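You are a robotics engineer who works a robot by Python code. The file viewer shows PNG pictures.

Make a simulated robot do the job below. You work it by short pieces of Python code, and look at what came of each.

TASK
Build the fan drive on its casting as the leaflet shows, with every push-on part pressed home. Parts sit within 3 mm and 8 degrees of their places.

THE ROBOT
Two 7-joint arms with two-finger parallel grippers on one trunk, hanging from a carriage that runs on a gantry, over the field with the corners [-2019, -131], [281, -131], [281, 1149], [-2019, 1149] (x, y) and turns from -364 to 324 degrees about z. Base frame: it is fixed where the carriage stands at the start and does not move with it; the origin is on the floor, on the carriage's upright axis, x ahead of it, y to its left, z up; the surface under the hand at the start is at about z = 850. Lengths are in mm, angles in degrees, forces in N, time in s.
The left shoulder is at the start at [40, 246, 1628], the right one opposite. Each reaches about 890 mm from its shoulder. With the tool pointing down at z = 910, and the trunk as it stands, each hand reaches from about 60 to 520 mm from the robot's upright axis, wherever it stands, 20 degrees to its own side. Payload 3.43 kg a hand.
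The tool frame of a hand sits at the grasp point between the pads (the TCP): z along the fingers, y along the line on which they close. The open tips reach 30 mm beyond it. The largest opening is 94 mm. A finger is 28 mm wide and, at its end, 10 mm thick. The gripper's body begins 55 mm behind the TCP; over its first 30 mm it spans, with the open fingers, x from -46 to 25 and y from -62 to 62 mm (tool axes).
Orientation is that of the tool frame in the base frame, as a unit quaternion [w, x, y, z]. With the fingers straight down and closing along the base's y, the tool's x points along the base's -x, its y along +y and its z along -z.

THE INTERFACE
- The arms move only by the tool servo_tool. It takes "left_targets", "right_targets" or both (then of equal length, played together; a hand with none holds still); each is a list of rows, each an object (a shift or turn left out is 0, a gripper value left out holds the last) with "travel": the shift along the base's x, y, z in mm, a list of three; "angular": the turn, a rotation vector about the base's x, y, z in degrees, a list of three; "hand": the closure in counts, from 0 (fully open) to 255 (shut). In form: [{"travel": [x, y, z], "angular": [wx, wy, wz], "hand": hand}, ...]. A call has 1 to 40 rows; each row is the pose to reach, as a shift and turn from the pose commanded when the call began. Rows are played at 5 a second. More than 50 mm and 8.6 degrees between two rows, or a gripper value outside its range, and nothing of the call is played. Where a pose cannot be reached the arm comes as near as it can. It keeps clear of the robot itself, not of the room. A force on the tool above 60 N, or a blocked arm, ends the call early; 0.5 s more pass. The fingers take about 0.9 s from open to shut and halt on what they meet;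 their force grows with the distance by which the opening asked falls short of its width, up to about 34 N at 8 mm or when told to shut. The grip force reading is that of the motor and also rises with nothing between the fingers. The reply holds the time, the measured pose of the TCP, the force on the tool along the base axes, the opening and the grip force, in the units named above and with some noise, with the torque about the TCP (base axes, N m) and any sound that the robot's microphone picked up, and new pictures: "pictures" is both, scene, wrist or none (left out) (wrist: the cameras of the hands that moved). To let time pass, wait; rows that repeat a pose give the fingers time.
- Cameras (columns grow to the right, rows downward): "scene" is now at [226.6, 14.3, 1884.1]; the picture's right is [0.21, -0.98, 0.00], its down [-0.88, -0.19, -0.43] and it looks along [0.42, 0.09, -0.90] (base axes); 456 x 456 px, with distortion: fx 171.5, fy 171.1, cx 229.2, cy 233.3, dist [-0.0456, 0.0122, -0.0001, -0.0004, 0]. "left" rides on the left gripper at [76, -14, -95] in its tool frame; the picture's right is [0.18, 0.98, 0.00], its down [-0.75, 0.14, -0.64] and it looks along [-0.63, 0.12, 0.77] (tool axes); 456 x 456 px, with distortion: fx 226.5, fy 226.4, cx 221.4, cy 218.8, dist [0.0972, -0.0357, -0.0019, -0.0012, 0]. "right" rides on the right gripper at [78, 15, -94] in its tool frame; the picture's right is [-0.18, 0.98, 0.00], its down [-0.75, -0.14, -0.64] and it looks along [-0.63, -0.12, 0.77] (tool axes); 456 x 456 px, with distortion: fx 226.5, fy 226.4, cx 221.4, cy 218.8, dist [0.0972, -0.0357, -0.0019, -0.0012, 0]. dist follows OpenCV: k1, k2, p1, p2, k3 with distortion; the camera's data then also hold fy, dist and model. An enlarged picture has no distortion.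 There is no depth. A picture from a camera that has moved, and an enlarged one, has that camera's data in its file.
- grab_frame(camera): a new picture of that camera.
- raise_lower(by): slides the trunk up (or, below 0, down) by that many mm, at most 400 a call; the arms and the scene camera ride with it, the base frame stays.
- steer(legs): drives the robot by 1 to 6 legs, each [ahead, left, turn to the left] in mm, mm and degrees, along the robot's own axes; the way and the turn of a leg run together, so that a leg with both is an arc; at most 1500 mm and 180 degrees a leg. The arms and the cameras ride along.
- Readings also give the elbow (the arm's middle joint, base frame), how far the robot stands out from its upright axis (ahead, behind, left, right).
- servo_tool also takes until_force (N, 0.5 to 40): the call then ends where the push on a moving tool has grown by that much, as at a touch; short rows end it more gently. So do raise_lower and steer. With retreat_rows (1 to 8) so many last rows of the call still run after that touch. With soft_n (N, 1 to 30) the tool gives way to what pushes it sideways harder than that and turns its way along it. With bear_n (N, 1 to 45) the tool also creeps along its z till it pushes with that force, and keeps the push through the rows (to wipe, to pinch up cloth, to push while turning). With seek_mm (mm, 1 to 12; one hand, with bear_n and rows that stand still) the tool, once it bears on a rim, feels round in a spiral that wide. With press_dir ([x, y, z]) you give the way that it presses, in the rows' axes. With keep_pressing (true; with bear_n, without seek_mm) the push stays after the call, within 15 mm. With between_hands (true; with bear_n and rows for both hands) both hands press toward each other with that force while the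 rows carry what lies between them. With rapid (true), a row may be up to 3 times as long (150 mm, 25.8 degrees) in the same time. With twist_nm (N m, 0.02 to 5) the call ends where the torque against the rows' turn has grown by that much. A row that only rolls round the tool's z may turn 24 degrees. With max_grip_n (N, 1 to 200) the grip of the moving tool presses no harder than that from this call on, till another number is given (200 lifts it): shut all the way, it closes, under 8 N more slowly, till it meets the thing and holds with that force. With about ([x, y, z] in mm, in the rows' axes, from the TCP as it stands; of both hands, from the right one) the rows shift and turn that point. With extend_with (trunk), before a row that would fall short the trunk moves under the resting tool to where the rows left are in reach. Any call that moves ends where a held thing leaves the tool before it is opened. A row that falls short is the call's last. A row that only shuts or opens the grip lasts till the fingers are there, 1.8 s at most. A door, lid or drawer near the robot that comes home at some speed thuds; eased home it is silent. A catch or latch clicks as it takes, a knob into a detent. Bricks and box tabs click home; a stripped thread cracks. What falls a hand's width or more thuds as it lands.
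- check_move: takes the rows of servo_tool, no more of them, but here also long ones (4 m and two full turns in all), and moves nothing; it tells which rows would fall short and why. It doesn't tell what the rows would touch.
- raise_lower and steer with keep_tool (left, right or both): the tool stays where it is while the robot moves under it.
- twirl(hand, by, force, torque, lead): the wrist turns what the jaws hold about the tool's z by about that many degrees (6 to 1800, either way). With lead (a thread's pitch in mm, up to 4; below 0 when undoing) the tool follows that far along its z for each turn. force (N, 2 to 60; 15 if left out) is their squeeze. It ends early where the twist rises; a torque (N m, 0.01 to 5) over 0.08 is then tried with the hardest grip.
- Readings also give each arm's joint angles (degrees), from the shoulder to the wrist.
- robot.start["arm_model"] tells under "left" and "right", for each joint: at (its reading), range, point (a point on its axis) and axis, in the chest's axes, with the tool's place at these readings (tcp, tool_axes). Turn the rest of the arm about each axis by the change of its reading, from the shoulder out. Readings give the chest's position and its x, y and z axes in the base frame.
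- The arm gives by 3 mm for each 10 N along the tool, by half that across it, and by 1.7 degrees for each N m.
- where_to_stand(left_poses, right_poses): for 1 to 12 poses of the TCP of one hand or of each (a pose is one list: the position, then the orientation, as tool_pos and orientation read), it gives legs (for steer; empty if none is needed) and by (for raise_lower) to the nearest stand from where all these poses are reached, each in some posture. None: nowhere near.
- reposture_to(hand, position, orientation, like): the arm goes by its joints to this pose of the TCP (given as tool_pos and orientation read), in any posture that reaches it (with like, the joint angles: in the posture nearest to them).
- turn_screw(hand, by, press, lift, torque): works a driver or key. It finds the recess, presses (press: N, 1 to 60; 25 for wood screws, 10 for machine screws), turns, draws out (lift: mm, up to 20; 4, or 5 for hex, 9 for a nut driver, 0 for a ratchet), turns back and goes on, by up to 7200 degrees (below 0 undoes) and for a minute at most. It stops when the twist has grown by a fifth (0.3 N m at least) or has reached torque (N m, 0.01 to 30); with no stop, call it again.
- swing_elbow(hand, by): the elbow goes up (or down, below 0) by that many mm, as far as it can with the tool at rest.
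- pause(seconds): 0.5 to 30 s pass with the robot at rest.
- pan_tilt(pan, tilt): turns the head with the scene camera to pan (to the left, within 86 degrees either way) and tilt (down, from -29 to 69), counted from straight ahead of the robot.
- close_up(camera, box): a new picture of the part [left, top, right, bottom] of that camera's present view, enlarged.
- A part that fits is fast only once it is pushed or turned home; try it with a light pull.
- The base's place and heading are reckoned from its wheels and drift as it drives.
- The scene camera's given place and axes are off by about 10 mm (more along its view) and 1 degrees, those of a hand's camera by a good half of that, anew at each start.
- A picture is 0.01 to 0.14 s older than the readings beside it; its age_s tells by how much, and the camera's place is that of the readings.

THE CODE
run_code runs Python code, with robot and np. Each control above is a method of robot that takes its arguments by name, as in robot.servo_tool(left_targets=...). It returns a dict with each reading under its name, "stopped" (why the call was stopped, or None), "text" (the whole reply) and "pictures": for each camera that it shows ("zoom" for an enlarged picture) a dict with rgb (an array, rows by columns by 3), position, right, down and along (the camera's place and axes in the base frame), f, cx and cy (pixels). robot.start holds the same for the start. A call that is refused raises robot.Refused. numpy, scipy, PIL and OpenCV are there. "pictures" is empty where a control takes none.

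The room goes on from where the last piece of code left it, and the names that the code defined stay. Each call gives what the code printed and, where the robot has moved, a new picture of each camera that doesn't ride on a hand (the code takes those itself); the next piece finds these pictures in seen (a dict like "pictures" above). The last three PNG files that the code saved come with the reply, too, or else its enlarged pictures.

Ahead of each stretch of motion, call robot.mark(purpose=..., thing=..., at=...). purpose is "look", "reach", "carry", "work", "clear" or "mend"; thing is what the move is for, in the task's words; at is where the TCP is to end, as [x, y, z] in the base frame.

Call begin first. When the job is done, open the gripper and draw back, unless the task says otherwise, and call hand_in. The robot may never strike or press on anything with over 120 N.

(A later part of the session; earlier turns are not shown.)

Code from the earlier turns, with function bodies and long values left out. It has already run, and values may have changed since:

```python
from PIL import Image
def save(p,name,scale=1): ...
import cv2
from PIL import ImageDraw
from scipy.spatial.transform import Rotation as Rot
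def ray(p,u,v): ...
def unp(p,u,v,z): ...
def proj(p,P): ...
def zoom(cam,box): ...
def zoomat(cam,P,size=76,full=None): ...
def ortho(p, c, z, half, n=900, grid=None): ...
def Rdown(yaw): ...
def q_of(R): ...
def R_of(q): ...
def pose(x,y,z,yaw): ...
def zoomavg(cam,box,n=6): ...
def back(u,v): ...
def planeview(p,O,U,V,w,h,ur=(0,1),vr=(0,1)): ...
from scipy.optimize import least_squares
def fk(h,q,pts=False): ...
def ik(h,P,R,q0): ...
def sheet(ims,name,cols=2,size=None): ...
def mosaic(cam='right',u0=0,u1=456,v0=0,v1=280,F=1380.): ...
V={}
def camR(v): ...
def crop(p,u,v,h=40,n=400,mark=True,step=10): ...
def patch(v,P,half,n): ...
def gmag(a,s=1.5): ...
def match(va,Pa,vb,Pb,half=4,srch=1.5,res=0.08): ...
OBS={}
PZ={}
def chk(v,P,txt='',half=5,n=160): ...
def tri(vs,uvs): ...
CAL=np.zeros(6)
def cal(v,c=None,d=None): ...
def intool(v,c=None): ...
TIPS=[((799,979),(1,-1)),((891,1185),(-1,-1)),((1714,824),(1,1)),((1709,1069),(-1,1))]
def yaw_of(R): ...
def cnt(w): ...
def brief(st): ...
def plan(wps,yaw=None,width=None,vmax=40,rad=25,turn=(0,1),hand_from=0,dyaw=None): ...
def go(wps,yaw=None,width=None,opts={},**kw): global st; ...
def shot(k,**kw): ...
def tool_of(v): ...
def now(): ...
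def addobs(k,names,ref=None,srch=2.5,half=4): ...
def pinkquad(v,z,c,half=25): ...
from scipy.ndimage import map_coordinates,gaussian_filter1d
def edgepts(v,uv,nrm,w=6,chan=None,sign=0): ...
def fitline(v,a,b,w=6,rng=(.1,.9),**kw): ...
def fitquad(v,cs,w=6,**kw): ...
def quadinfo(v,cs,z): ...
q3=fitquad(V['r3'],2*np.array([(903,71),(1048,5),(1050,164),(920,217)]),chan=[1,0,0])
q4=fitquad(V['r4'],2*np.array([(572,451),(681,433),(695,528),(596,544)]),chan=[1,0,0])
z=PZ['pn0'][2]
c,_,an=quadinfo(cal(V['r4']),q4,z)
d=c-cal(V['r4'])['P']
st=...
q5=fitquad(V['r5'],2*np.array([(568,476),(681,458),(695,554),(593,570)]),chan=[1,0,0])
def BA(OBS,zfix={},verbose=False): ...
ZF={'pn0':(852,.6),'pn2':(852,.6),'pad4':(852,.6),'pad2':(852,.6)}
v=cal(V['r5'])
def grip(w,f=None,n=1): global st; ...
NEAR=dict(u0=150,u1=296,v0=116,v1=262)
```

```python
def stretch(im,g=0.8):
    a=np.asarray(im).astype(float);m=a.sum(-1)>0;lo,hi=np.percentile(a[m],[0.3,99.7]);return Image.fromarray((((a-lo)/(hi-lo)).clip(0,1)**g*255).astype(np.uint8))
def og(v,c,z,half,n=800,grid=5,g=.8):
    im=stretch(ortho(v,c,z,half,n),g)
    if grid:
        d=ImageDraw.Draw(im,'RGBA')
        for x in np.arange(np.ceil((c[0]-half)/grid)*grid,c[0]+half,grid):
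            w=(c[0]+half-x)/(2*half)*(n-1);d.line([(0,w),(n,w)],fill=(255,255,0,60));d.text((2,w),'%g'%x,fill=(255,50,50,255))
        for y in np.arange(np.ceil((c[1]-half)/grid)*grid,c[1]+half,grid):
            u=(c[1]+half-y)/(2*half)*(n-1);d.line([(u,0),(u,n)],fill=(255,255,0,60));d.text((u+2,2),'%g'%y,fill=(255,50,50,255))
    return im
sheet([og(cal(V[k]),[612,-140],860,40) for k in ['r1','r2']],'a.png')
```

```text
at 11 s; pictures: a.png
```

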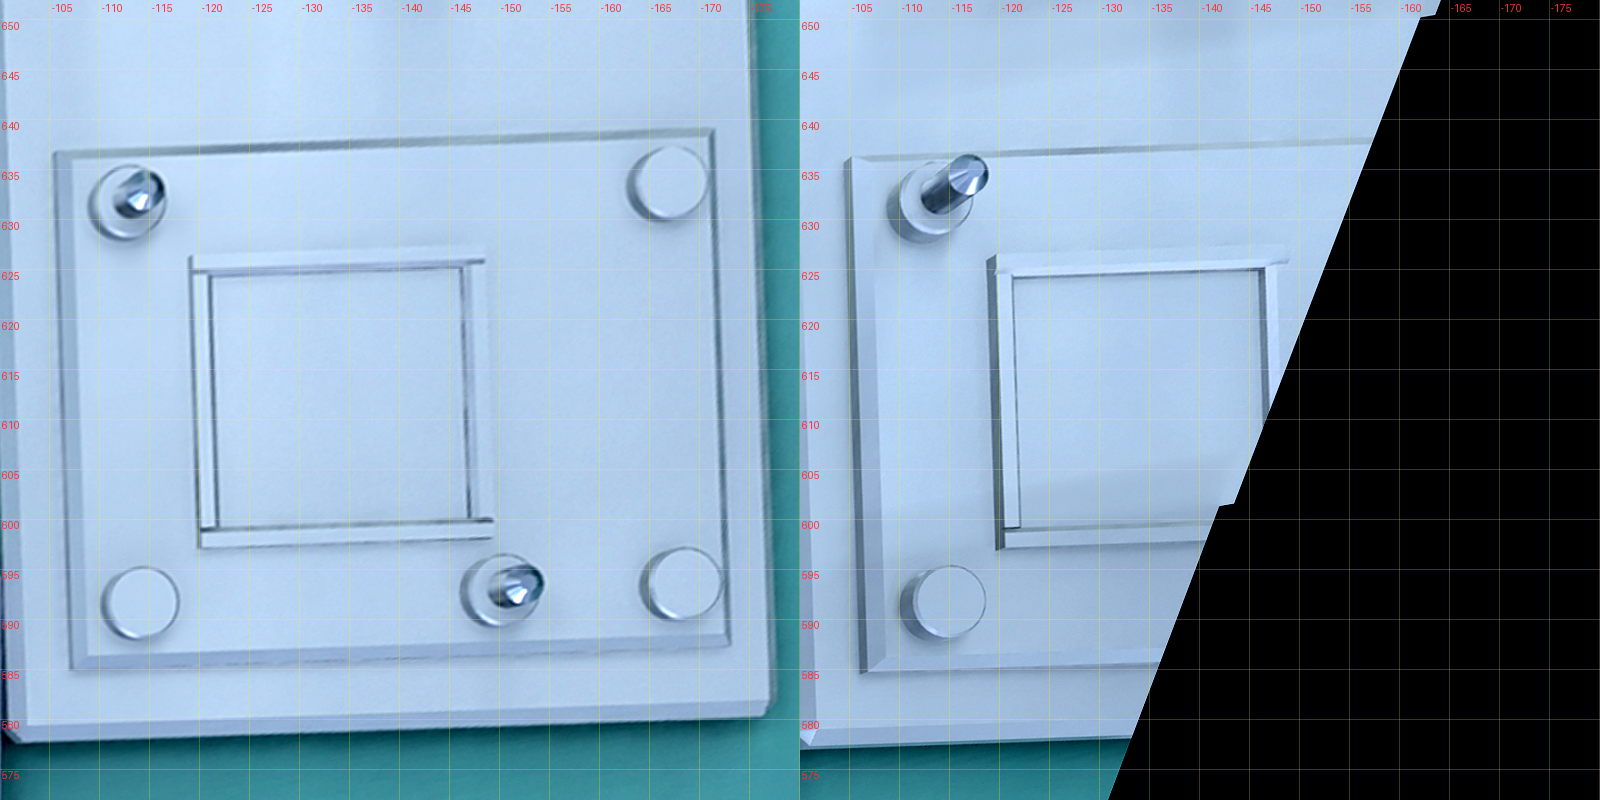

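```python
robot.mark(purpose='carry',thing='thermal pad',at=[612.3,-134,890.5])
go([[586.3,100.3,920],[612.3,-134,920],[612.3,-134,897]],2.0,turn=(.05,.9))
v=cal(shot('r7'));save(v,'a.png',.5)
og(v,[612,-137],860.2,42,1000).save('b.png')
```

```text
{'stopped': None, 'time_s': 13.7, 'right_tool_pos': [612.1, -131.8, 896.9], 'right_orientation': [-0.001, -0.016, 1.0, 0.002], 'right_ft_force': [-0.2, 0.1, -0.6], 'right_torque': [-0.01, -0.01, 0.0], 'right_width': 23.4, 'right_grip_force': 9.6, 'right_joint angles': [0.8, 0.4, 19.6, 93.7, 2.4, -94.6, -3.9]}
   >> ["right joints allow a turn about the tool's z of: [240.0, -230.0]"]
r7 tool [ 612.94 -131.96  897.54] yaw 1.90 tilt [0.01 0.15]
at 14 s; pictures: scene, a.png, b.png
```

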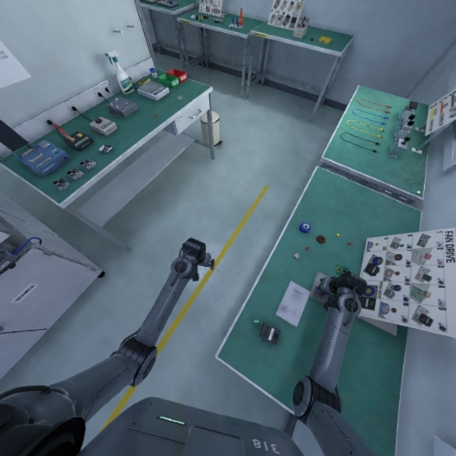

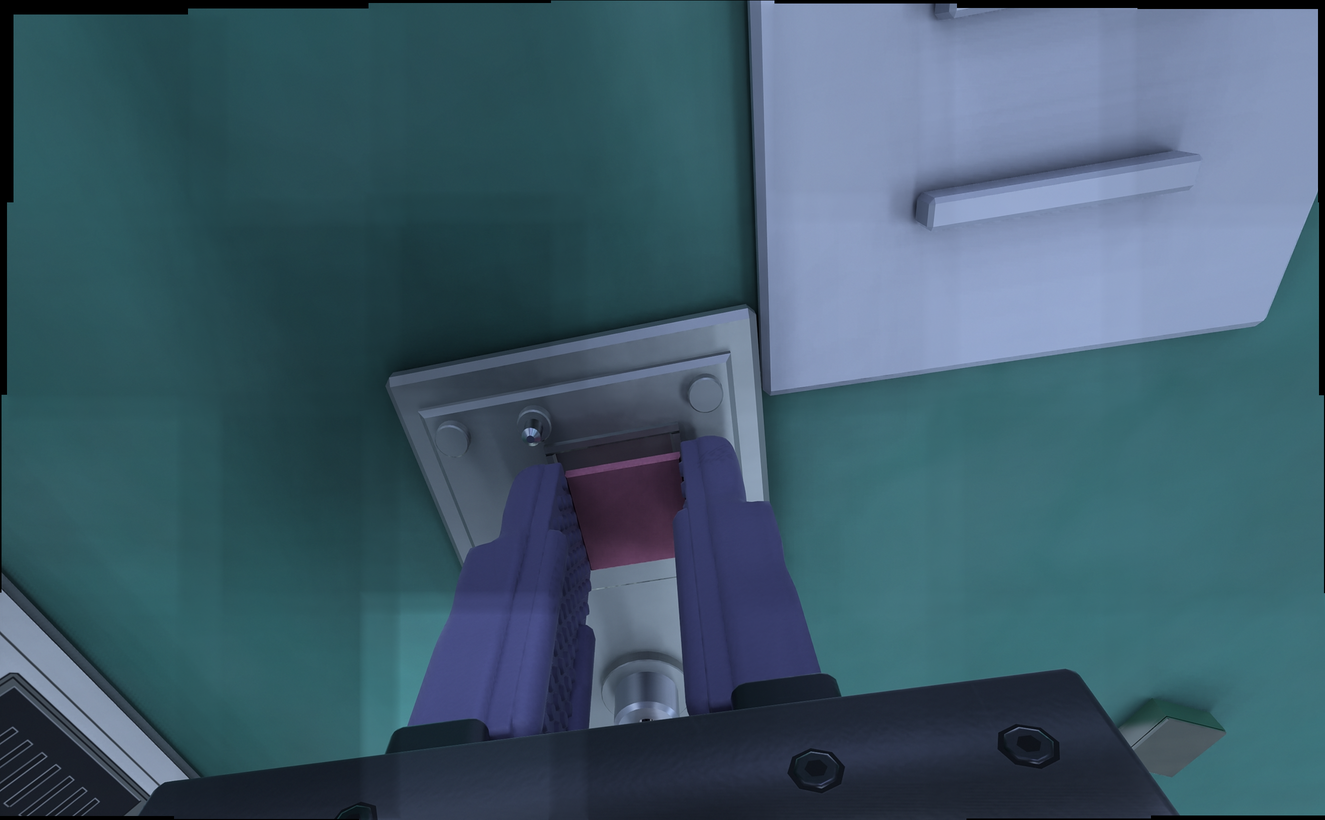

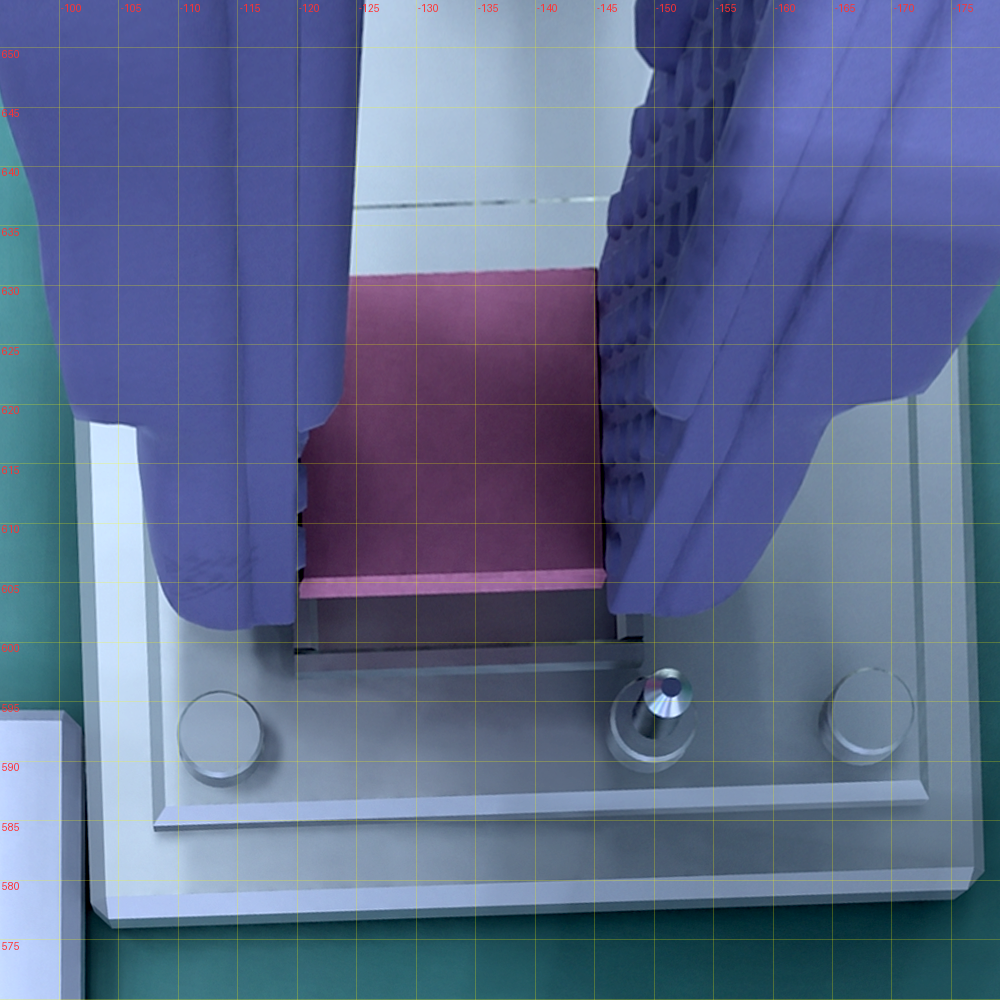

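```python
def opx(v,c,z,half,n,u,w):
    s=2*half/(n-1);return proj(v,[c[0]+half-w*s,c[1]+half-u*s,z])[0]
zt=v['P'][2]-28.4
Q=np.array([unp(v,*opx(v,[612,-137],860.2,42,1000,*p),zt) for p in [(300,580),(606,570),(597,268)]]);print(Q,np.linalg.norm(np.diff(Q,axis=0),axis=1))
pc=(Q[0]+Q[2])/2;print(pc,v['R'].T@(pc-v['P']));PADT=v['R'].T@(pc-v['P'])
d=np.array([612.3,-133.8])-pc[:2];print(d)
def rel(rows,**o):
    global st
    R=[]
    for r in rows:
        q={'travel':[float(a) for a in r[:3]]}
        if len(r)>3 and r[3] is not None: q['angular']=[0,0,float(r[3])] if np.isscalar(r[3]) else [float(a) for a in r[3]]
        if len(r)>4: q['hand']=cnt(r[4])
        R.append(q)
    st=robot.servo_tool(right_targets=R,**o);brief(st);return st
rel([(d[0],d[1],-2.5),(d[0],d[1],-5)])
v=cal(shot('r8',**NEAR));og(v,[605,-134],860.2,25,1000,2).save('b.png');print(v['P']+v['R']@PADT)
```

```text
[[ 600.93 -120.13  869.14]
 [ 601.71 -144.22  869.14]
 [ 625.49 -143.51  869.14]] [24.1  23.79]
[ 613.21 -131.82  869.14] [-0.27  0.05 28.4 ]
[-0.91 -1.98]
{'stopped': None, 'time_s': 14.4, 'right_tool_pos': [610.6, -133.2, 890.3], 'right_orientation': [-0.001, -0.018, 1.0, 0.0], 'right_ft_force': [-0.4, 0.6, -0.4], 'right_torque': [0.01, 0.02, 0.03], 'right_width': 23.4, 'right_grip_force': 9.5, 'right_joint angles': [0.7, 0.4, 20.0, 92.8, 2.2, -93.7, -4.2]}
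   >> ["right joints allow a turn about the tool's z of: [240.0, -230.0]"]
r8 tool [ 611.91 -133.78  890.96] yaw 2.02 tilt [-0.01  0.02]
[ 612.17 -133.71  862.56]
at 14 s; pictures: scene, b.png
```

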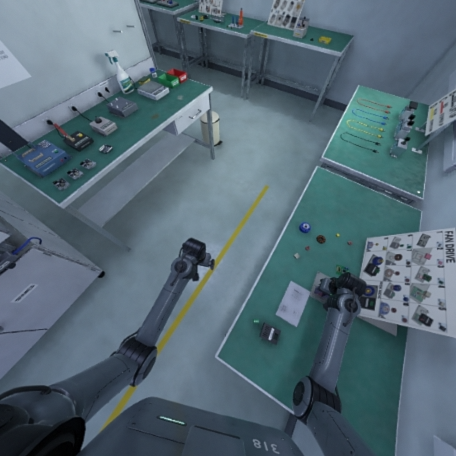

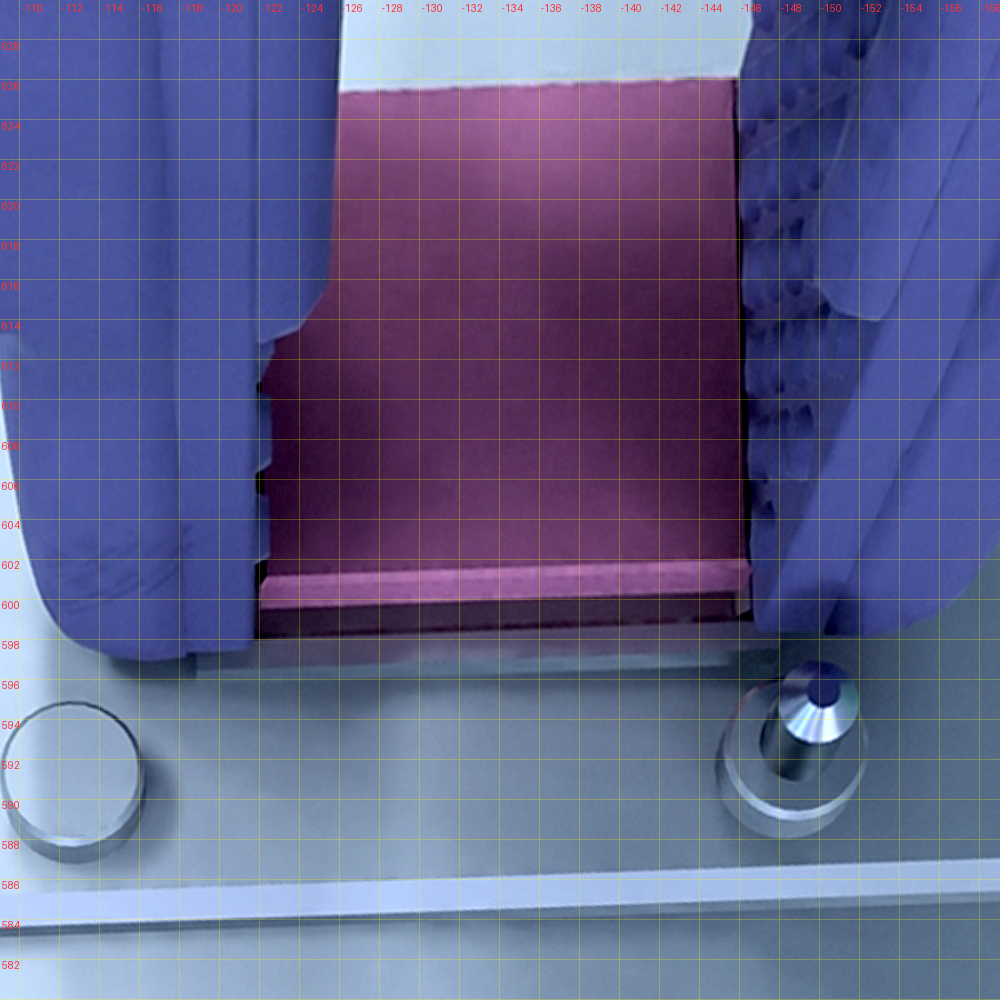

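```python
def circ3(c,r,a): 
    a=np.radians(a);return np.stack([c[0]+r*np.cos(a),c[1]+r*np.sin(a),np.full(len(a),c[2])],-1)
def fitcirc(v,c,r,w=5,arc=(0,360),fixr=False,it=2,n=60,**kw):
    c=np.array(c,float);arcs=np.atleast_2d(arc);a=np.concatenate([np.linspace(*q,n//len(arcs)) for q in arcs])
    for i in range(it):
        uv=proj(v,circ3(c,r,a));t=proj(v,circ3(c,r,a+.5))-uv;nr=np.stack([t[:,1],-t[:,0]],-1);nr/=np.linalg.norm(nr,axis=1)[:,None]
        nr*=np.sign(((uv-proj(v,c))*nr).sum(1))[:,None]
        E,sc=edgepts(v,uv,nr,w if i==0 else min(w,2.5),**kw);X=np.array([unp(v,*e,c[2])[:2] for e in E])
        s=least_squares(lambda p:np.r_[np.linalg.norm(X-p[:2],axis=1)-(r if fixr else p[2])],[c[0],c[1],r],loss='cauchy',f_scale=.07)
        c[:2]=s.x[:2];r=r if fixr else s.x[2]
    return c,r,np.median(np.abs(s.fun))
def showc(v,c,r,half=None,n=300,txt=''):
    half=half or r*1.5+1;im=og(v,c,c[2],half,n,0);d=ImageDraw.Draw(im);R=r/half*(n-1)/2;m=(n-1)/2
    for a in np.radians(np.arange(0,360,10)): x,y=m+R*np.cos(a),m+R*np.sin(a);d.ellipse([x-.7,y-.7,x+.7,y+.7],fill='red')
    d.text((2,2),txt,fill='yellow');return im
shot('r8',u0=115,u1=331,v0=80,v1=262)
ims=[]
for n,ks in [('restA',['r1','r2','r7','r8']),('restB',['r0','r1','r7','r8']),('restC',['r0','r1'])]:
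    for k in ks:
        v=cal(V[k]);c0=PZ[n]+({'r8':[-1,1.2,0]}.get(k,[0,0,0]))+np.array([0.9,0,0])*(n=='restC')
        c,r,e=fitcirc(v,c0,3.5,w=6 if k in('r7','r8') else 3,it=3);print(n,k,c,round(r,2),round(e,3));OBS[n][k]=proj(v,c)[0];ims.append(showc(v,c,r,txt=n+k))
sheet(ims,'a.png',4)
```

```text
r8 tool [ 611.91 -133.78  890.96] yaw 2.02 tilt [-0.01  0.02]
restA r1 [ 591.47 -113.66  861.83] 3.31 0.051
restA r2 [ 591.38 -113.71  861.83] 3.49 0.037
restA r7 [ 591.56 -113.44  861.83] 3.51 0.038
restA r8 [ 590.51 -112.55  861.83] 3.5 0.052
restB r0 [ 593.35 -167.86  861.68] 3.2 0.063
restB r1 [ 593.32 -167.74  861.68] 3.41 0.083
restB r7 [ 593.53 -167.61  861.68] 3.51 0.056
restB r8 [ 592.69 -166.5   861.68] 3.63 0.026
restC r0 [ 633.26 -166.53  861.91] 3.2 0.077
restC r1 [ 633.31 -166.35  861.91] 3.4 0.071
at 14 s; pictures: a.png
```

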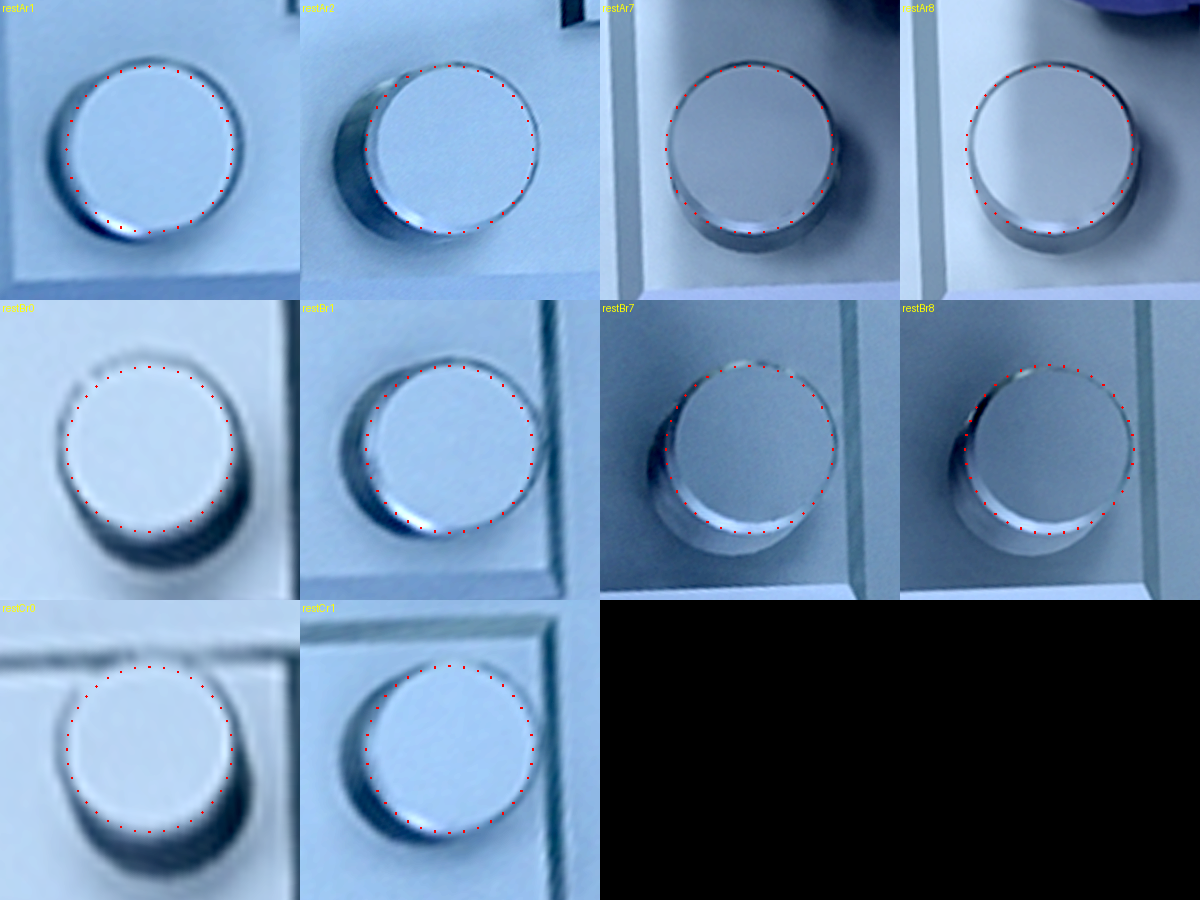

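```python
rel([(-.7,.85,-.2),(-.7,.85,-.8),(-.7,.85,-1.4),(-.7,.85,-2)],until_force=2.5)
MID=dict(u0=115,u1=331,v0=80,v1=262)
v=cal(shot('r9',**MID));og(v,[605,-134],860.2,25,1000,2).save('b.png');print('pad',v['P']+v['R']@PADT)
def findc(v,c,r,srch=2.5):
    # coarse search of a circle by edge strength
    res=.08;h=r+srch+1;n=int(h/res)*2+1;g=gmag(patch(v,c,(n-1)/2*res,n),1.5)
    m=int((r+.6)/res)*2+1;yy,xx=np.mgrid[:m,:m]-(m-1)/2;T=np.exp(-((np.hypot(xx,yy)*res-r)/.15)**2).astype(np.float32)
    s=cv2.matchTemplate(g,T-T.mean(),cv2.TM_CCORR);i,j=np.unravel_index(s.argmax(),s.shape);o=(n-m)/2
    return np.array(c,float)-[(i-o)*res,(j-o)*res,0]
A_,B_=[fitcirc(v,findc(v,PZ[n],3.5),3.5,w=2)[0] for n in ['restA','restB']];print(A_,B_,np.linalg.norm(A_-B_),'pocket',A_[:2]+[20.7,-20.3])
```

```text
{'stopped': "stopped in row 4 (right hand): the force on the tool changed by as much as was asked; the commanded pose now lies on the row's line, as far along as the tool got", 'time_s': 15.8, 'right_tool_pos': [610.3, -134.0, 890.9], 'right_orientation': [0.0, -0.018, 1.0, -0.001], 'right_ft_force': [1.4, -0.8, 0.7], 'right_torque': [-0.02, 0.0, 0.04], 'right_width': 23.4, 'right_grip_force': 9.4, 'right_joint angles': [0.5, 0.3, 19.9, 92.9, 2.3, -93.6, -4.1]}
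   >> ["right joints allow a turn about the tool's z of: [240.0, -230.0]", "stopped in row 4 (right hand): the force on the tool changed by as much as was asked; the commanded pose now lies on the row's line, as far along as the tool got"]
r9 tool [ 610.49 -134.08  890.44] yaw 1.99 tilt [ 0.04 -0.01]
pad [ 610.77 -134.02  862.04]
[ 590.46 -113.24  861.83] [ 592.46 -167.26  861.68] 54.057011552835334 pocket [ 611.16 -133.54]
at 16 s; pictures: scene, b.png
```

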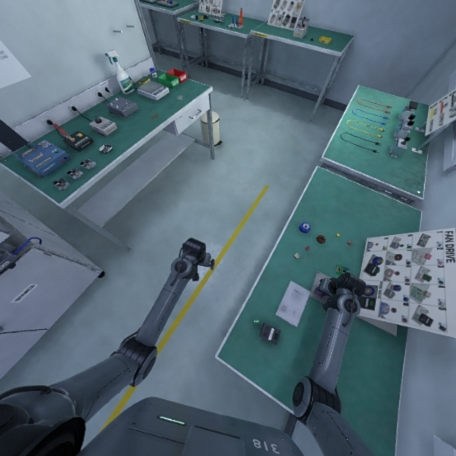

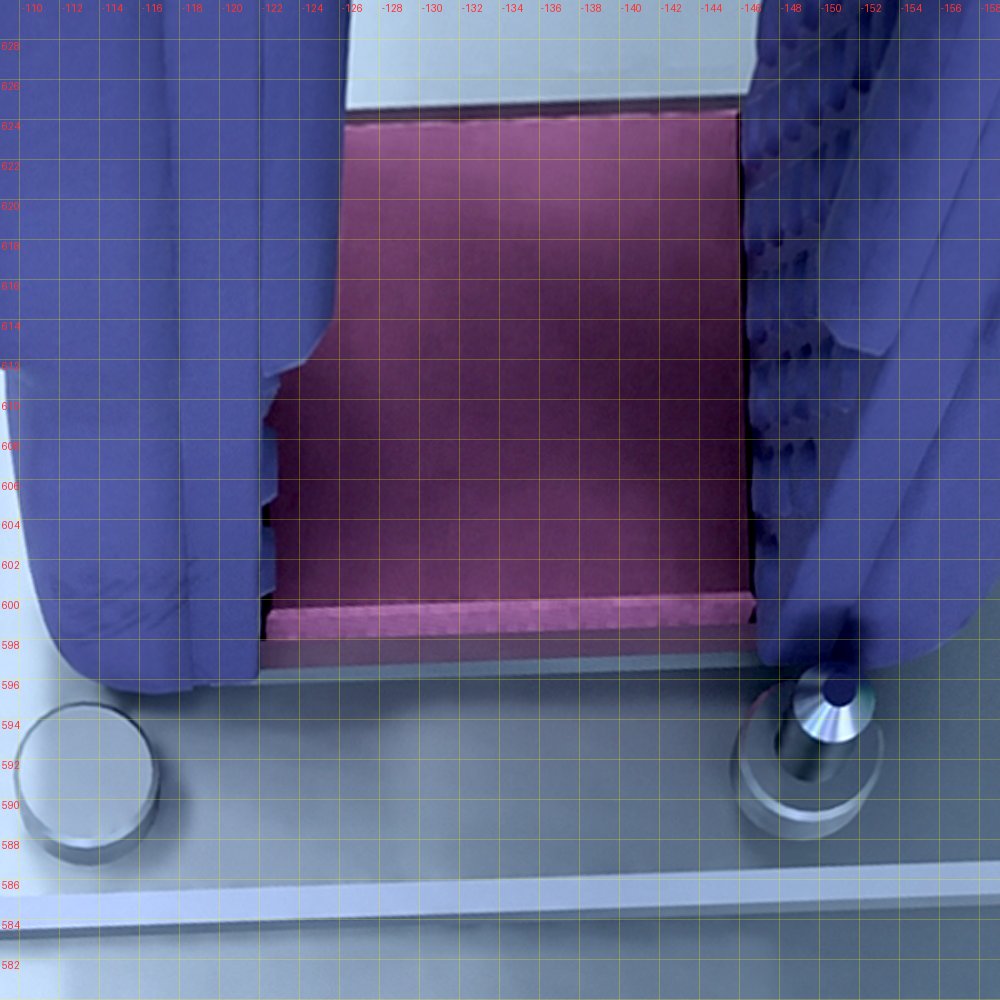

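```python
robot.mark(purpose='clear',thing='thermal pad',at=[611,-134,935])
rel([(0,0,0,None,30),(0,0,0,None,30),(0,0,8),(0,0,28),(0,0,48)])
v=cal(shot('r10'));save(v,'a.png',.5);og(v,[612,-137],860.2,42,1000).save('b.png')
```

```text
{'stopped': None, 'time_s': 17.8, 'right_tool_pos': [609.4, -133.1, 936.7], 'right_orientation': [0.0, -0.017, 1.0, 0.0], 'right_ft_force': [0.3, 0.9, 0.4], 'right_torque': [0.0, 0.03, 0.01], 'right_width': 30.4, 'right_grip_force': 0.1, 'right_joint angles': [0.6, 0.6, 19.6, 100.2, 2.4, -101.0, -3.9]}
   >> ["right joints allow a turn about the tool's z of: [220.0, 0.0]"]
r10 tool [ 609.7  -133.24  937.71] yaw 1.98 tilt [0.01 0.03]
at 18 s; pictures: scene, a.png, b.png
```

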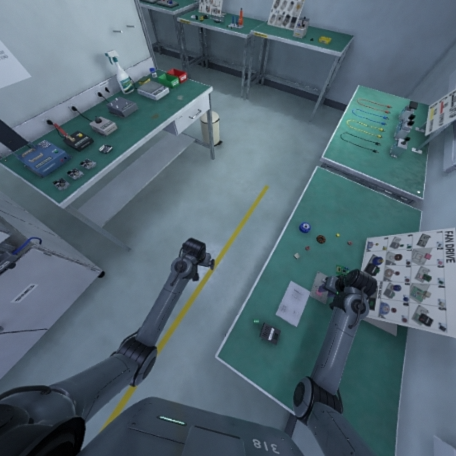

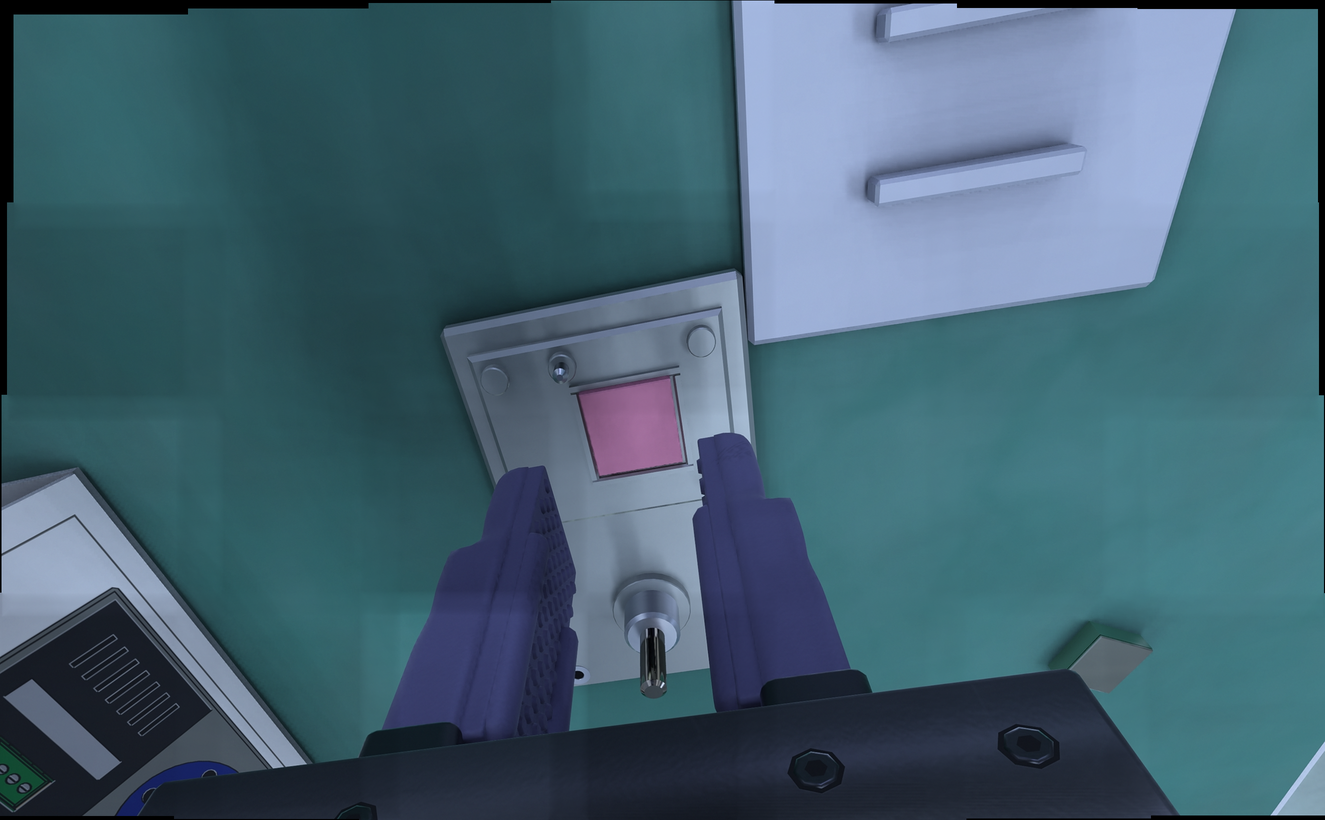

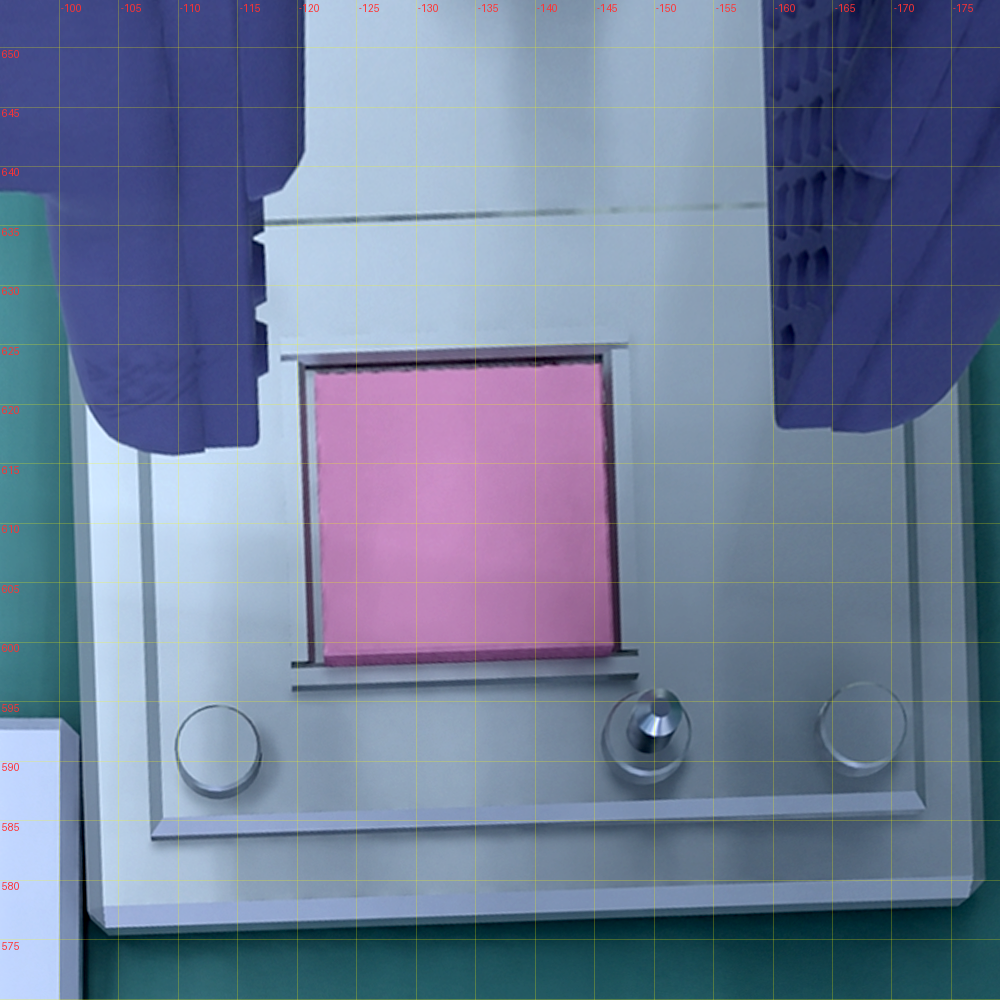

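```python
def aligned(v,c,z,yaw,hx,hy,res=.03):
    X,Y=np.meshgrid(np.arange(hx,-hx,-res),np.arange(hy,-hy,-res),indexing='ij');a=np.radians(yaw)
    P=np.stack([c[0]+X*np.cos(a)-Y*np.sin(a),c[1]+X*np.sin(a)+Y*np.cos(a),np.full(X.shape,z)],-1)
    uv=proj(v,P.reshape(-1,3)).reshape(*X.shape,2).astype(np.float32)
    return cv2.remap(v['rgb'],uv[...,0],uv[...,1],cv2.INTER_CUBIC),X[:,0],Y[0]
from scipy.signal import find_peaks
def prof(v,c,z,yaw,axis,rng,band,thr=.15,res=.02):
    t=np.arange(*rng,res);b=np.linspace(*band,40);T,B=np.meshgrid(t,b,indexing='ij');X,Y=(T,B) if axis=='x' else (B,T);a=np.radians(yaw)
    P=np.stack([c[0]+X*np.cos(a)-Y*np.sin(a),c[1]+X*np.sin(a)+Y*np.cos(a),np.full(X.shape,z)],-1)
    uv=proj(v,P.reshape(-1,3)).reshape(*X.shape,2).astype(np.float32)
    p=cv2.remap(v['rgb'],uv[...,0],uv[...,1],cv2.INTER_CUBIC).astype(float).mean(1);G=gaussian_filter1d(p,2,axis=0,order=1);g=np.linalg.norm(G,axis=1)
    i,_=find_peaks(g,height=thr*g.max());return [(round(float(t[k]),2),int(np.sign(G[k].sum())*g[k]*10)) for k in i]
for k,c,zz,yw in [('r4',[586.3,100.4],852,56.3),('r10',[610.6,-133.7],862,2.0)]:
    v=cal(V[k]);print(k,'cam',Rot.from_euler('z',-yw,degrees=True).apply(v['position']-[*c,zz]))
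    print(' x',prof(v,c,zz,yw,'x',(-18,16),(-4,4),.1))
    print(' y near',prof(v,c,zz,yw,'y',(-16,16),(-11,-8)));print(' y far',prof(v,c,zz,yw,'y',(-16,16),(8,11)))
print(' x rim',prof(v,c,zz,yw,'x',(-18,16),(13.4,14.2),.1))
sheet([stretch(Image.fromarray(aligned(v,cc,860.2,2,4,4,.016)[0])) for cc in [(623,-121),(624,-145),(598,-122),(599,-146)]],'a.png')
```

```text
r4 cam [-72.79  14.44 140.47]
 x [(-13.24, -9), (-13.0, 68), (-12.04, 48), (-11.58, 10), (11.78, 12), (12.08, -79), (12.36, 9)]
 y near [(-12.12, 44), (-11.84, 49), (12.0, -83)]
 y far [(-12.12, 39), (-11.86, 39), (12.02, -90)]
r10 cam [-75.69  16.42 178.6 ]
 x [(-15.36, -16), (-14.84, -41), (-14.32, 100), (-14.08, -14), (-13.38, -13), (-12.92, -67), (-12.7, 27), (-11.94, 73), (-11.48, 17), (11.52, -76), (11.9, -61), (12.32, 84), (12.62, -11), (13.26, 113), (13.52, -16)]
 y near [(-12.82, -105), (-12.18, 62), (-11.88, 25), (11.84, -21), (11.98, 19), (12.68, -90), (13.26, 131)]
 y far [(-12.86, -108), (-11.8, 52), (12.0, 40), (12.68, -109), (13.26, 152), (13.54, -24)]
 x rim [(-14.84, -56), (-14.32, 101), (-12.88, -119), (-12.58, -25), (-12.34, 155), (-12.1, -17), (12.7, -92), (13.24, 94), (13.5, -17)]
at 18 s; pictures: a.png
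```

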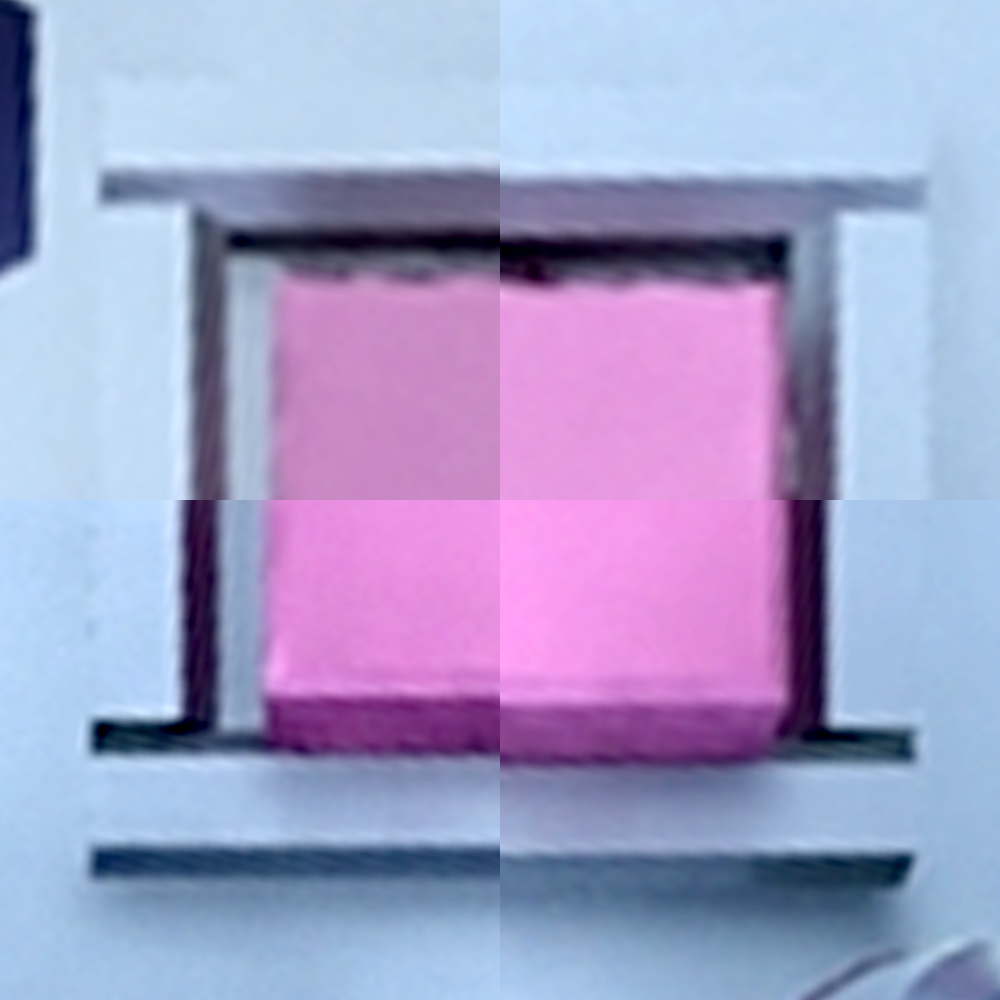

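```python
robot.mark(purpose='mend',thing='thermal pad',at=[611.3,-133.4,891])
rel([(.3,.2,-18),(.3,.3,-38),(.3,.3,-47.3)])
v=cal(shot('r11',**MID));og(v,[608,-134],860.2,25,1000,2).save('b.png')
def rests(v):
    A_,B_=[fitcirc(v,findc(v,PZ[n],3.5),3.5,w=2)[0] for n in ['restA','restB']];print(A_,B_,np.linalg.norm(A_-B_).round(2));return A_,B_
rests(cal(V['r10']));A_,B_=rests(v);print('tool-restA',v['P']-A_)
```

```text
{'stopped': None, 'time_s': 18.8, 'right_tool_pos': [609.8, -134.1, 890.3], 'right_orientation': [0.001, -0.017, 1.0, 0.0], 'right_ft_force': [0.8, -0.2, -0.8], 'right_torque': [-0.02, -0.04, 0.0], 'right_width': 30.4, 'right_grip_force': 0.0, 'right_joint angles': [0.4, 0.2, 19.9, 93.1, 2.3, -93.5, -4.1]}
   >> ["right joints allow a turn about the tool's z of: [240.0, -230.0]"]
r11 tool [ 609.73 -133.52  890.  ] yaw 1.97 tilt [0.06 0.01]
[ 590.6  -113.12  861.83] [ 592.52 -167.08  861.68] 54.0
[ 590.39 -112.82  861.83] [ 592.38 -166.76  861.68] 53.98
tool-restA [ 19.35 -20.7   28.16]
at 19 s; pictures: scene, b.png
```

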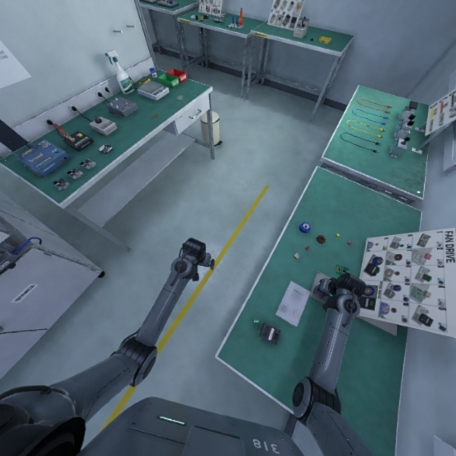

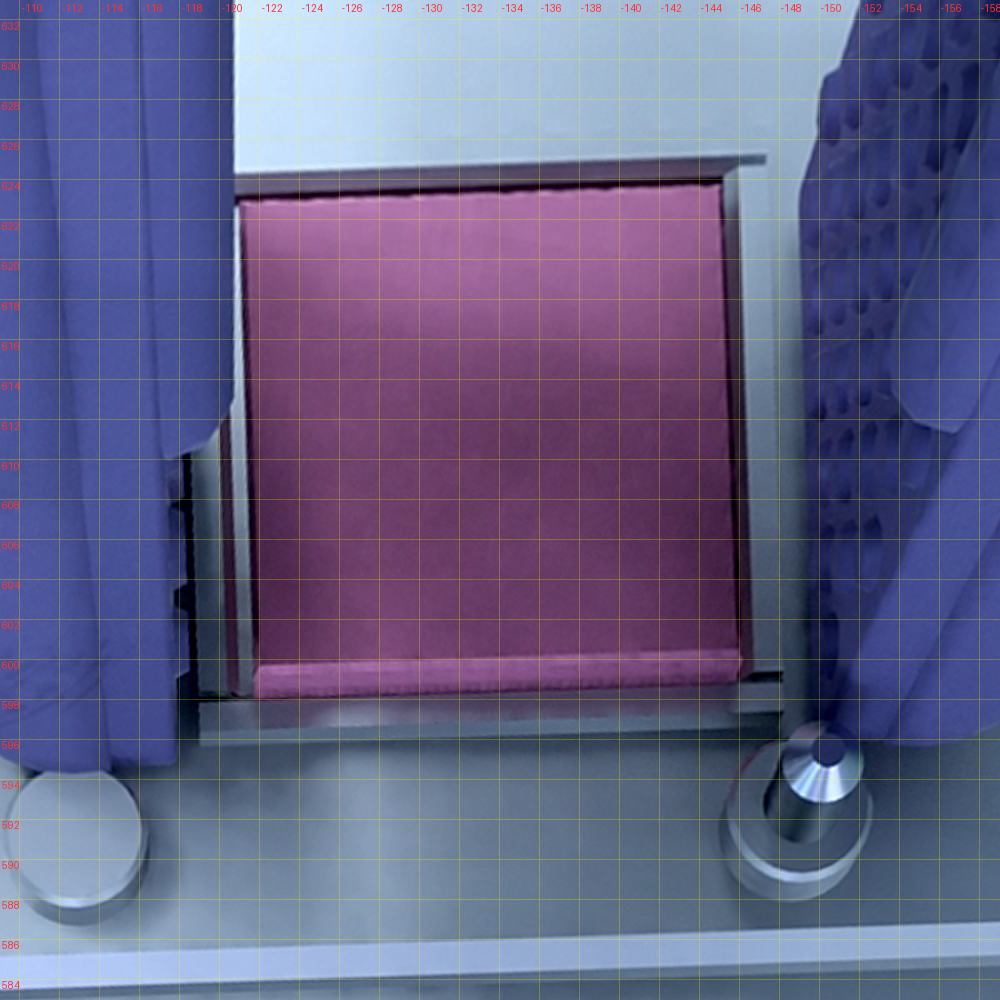

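```python
rel([(0,.5,1.2),(0,.5,1.2,None,0)],max_grip_n=8)
if 22<st['right_width']<25:
    rel([(1.2,0,0)])
v=cal(shot('r12',**MID));og(v,[608,-134],860.2,25,1000,2).save('b.png')
A_,B_=rests(v);print('tool-restA',v['P']-A_)
c=A_[:2]+[20.0,-20.58]
print(' x',prof(v,c,862,2,'x',(-18,16),(-4,4),.1))
```

```text
{'stopped': None, 'time_s': 19.9, 'right_tool_pos': [610.5, -133.2, 891.4], 'right_orientation': [0.0, -0.017, 1.0, 0.0], 'right_ft_force': [-0.1, -0.1, 0.0], 'right_torque': [0.02, 0.01, -0.02], 'right_width': 23.2, 'right_grip_force': 7.1, 'right_joint angles': [0.5, 0.3, 19.8, 93.1, 2.3, -93.7, -4.1]}
   >> ["right joints allow a turn about the tool's z of: [240.0, -230.0]"]
{'stopped': None, 'time_s': 20.5, 'right_tool_pos': [612.6, -133.1, 890.4], 'right_orientation': [0.0, -0.017, 1.0, 0.0], 'right_ft_force': [0.6, -0.3, -0.7], 'right_torque': [0.01, -0.02, -0.03], 'right_width': 23.2, 'right_grip_force': 7.2, 'right_joint angles': [0.7, 0.4, 19.9, 92.8, 2.3, -93.7, -4.1]}
   >> ["right joints allow a turn about the tool's z of: [240.0, -230.0]"]
r12 tool [ 613.01 -133.71  891.22] yaw 1.95 tilt [0.02 0.04]
[ 591.53 -112.99  861.83] [ 593.43 -166.93  861.68] 53.97
tool-restA [ 21.48 -20.72  29.39]
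 x [(-15.98, -11), (-15.08, 30), (-14.38, 10), (-13.14, 7), (-12.94, -72), (-12.74, 9), (-12.62, 9), (-11.42, 14), (-11.0, 14), (-10.42, 17), (-9.94, -43), (12.92, -8), (13.18, 56)]
at 20 s; pictures: scene, b.png
```

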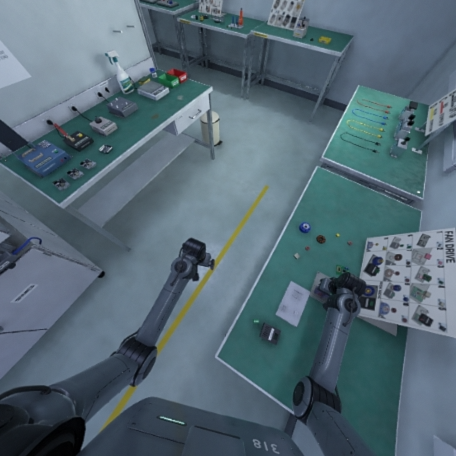

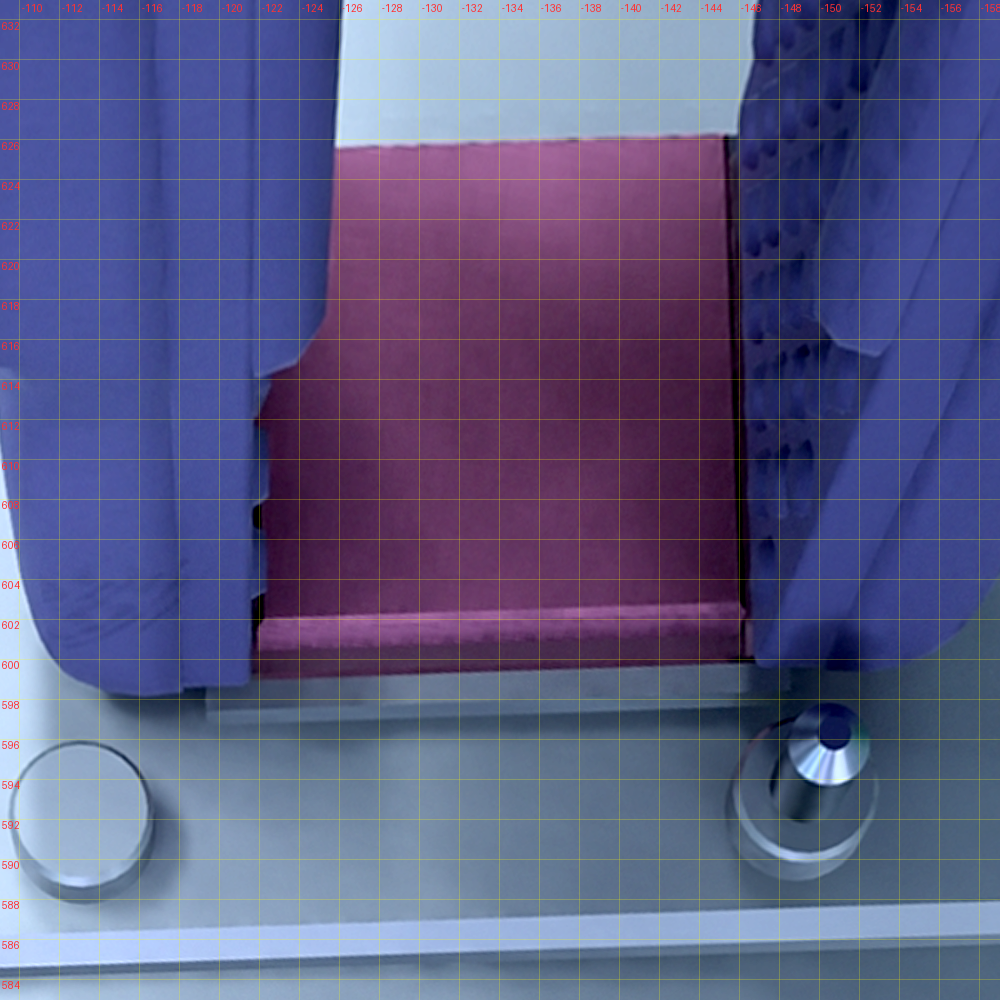

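```python
robot.mark(purpose='clear',thing='thermal pad',at=[612,-134,940])
grip(30)
v=cal(shot('r13',**MID));og(v,[608,-134],860.2,25,1000,2).save('b.png')
A_,B_=rests(v);c=A_[:2]+[20.0,-20.58]
print(' x',prof(v,c,862,2,'x',(-18,16),(-4,4),.1))
print(' y near',prof(v,c,862,2,'y',(-15,15),(-9,-6)));print(' y far',prof(v,c,862,2,'y',(-15,15),(8,11)))
sheet([og(cal(V[k]),[772,-208],851.6,45,600) for k in ['r0','r1','r2']],'a.png',3)
```

```text
{'stopped': None, 'time_s': 21.2, 'right_tool_pos': [610.9, -133.4, 892.4], 'right_orientation': [0.0, -0.017, 1.0, 0.0], 'right_ft_force': [-0.5, -0.2, 0.3], 'right_torque': [-0.02, 0.0, -0.01], 'right_width': 29.7, 'right_grip_force': 0.1, 'right_joint angles': [0.7, 0.4, 19.9, 92.9, 2.3, -93.8, -4.1]}
   >> ['right_mean force: [-0.02, 0.11, -0.16]', "right joints allow a turn about the tool's z of: [240.0, -230.0]"]
r13 tool [ 611.76 -133.73  892.38] yaw 1.95 tilt [ 0.02 -0.01]
[ 590.53 -113.06  861.83] [ 592.45 -167.19  861.68] 54.16
 x [(-15.9, -11), (-15.02, 30), (-14.32, 15), (-12.88, -68), (-12.7, 8), (-12.54, -16), (-11.86, -42), (-11.66, 7), (-11.32, 45), (-10.84, 52), (-10.36, -56), (13.06, -16), (13.3, 65), (13.6, -8)]
 y near [(-14.92, 10), (-14.18, 10), (-12.72, -44), (-11.98, -27), (-11.68, 43), (11.8, -17), (12.18, 39), (12.36, -6), (12.82, -26), (13.4, 10), (14.74, 10), (14.88, -9)]
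 y far [(-13.04, 15), (-12.8, -99), (-12.06, -33), (-11.76, 59), (11.76, -33)]
at 21 s; pictures: scene, b.png, a.png
```

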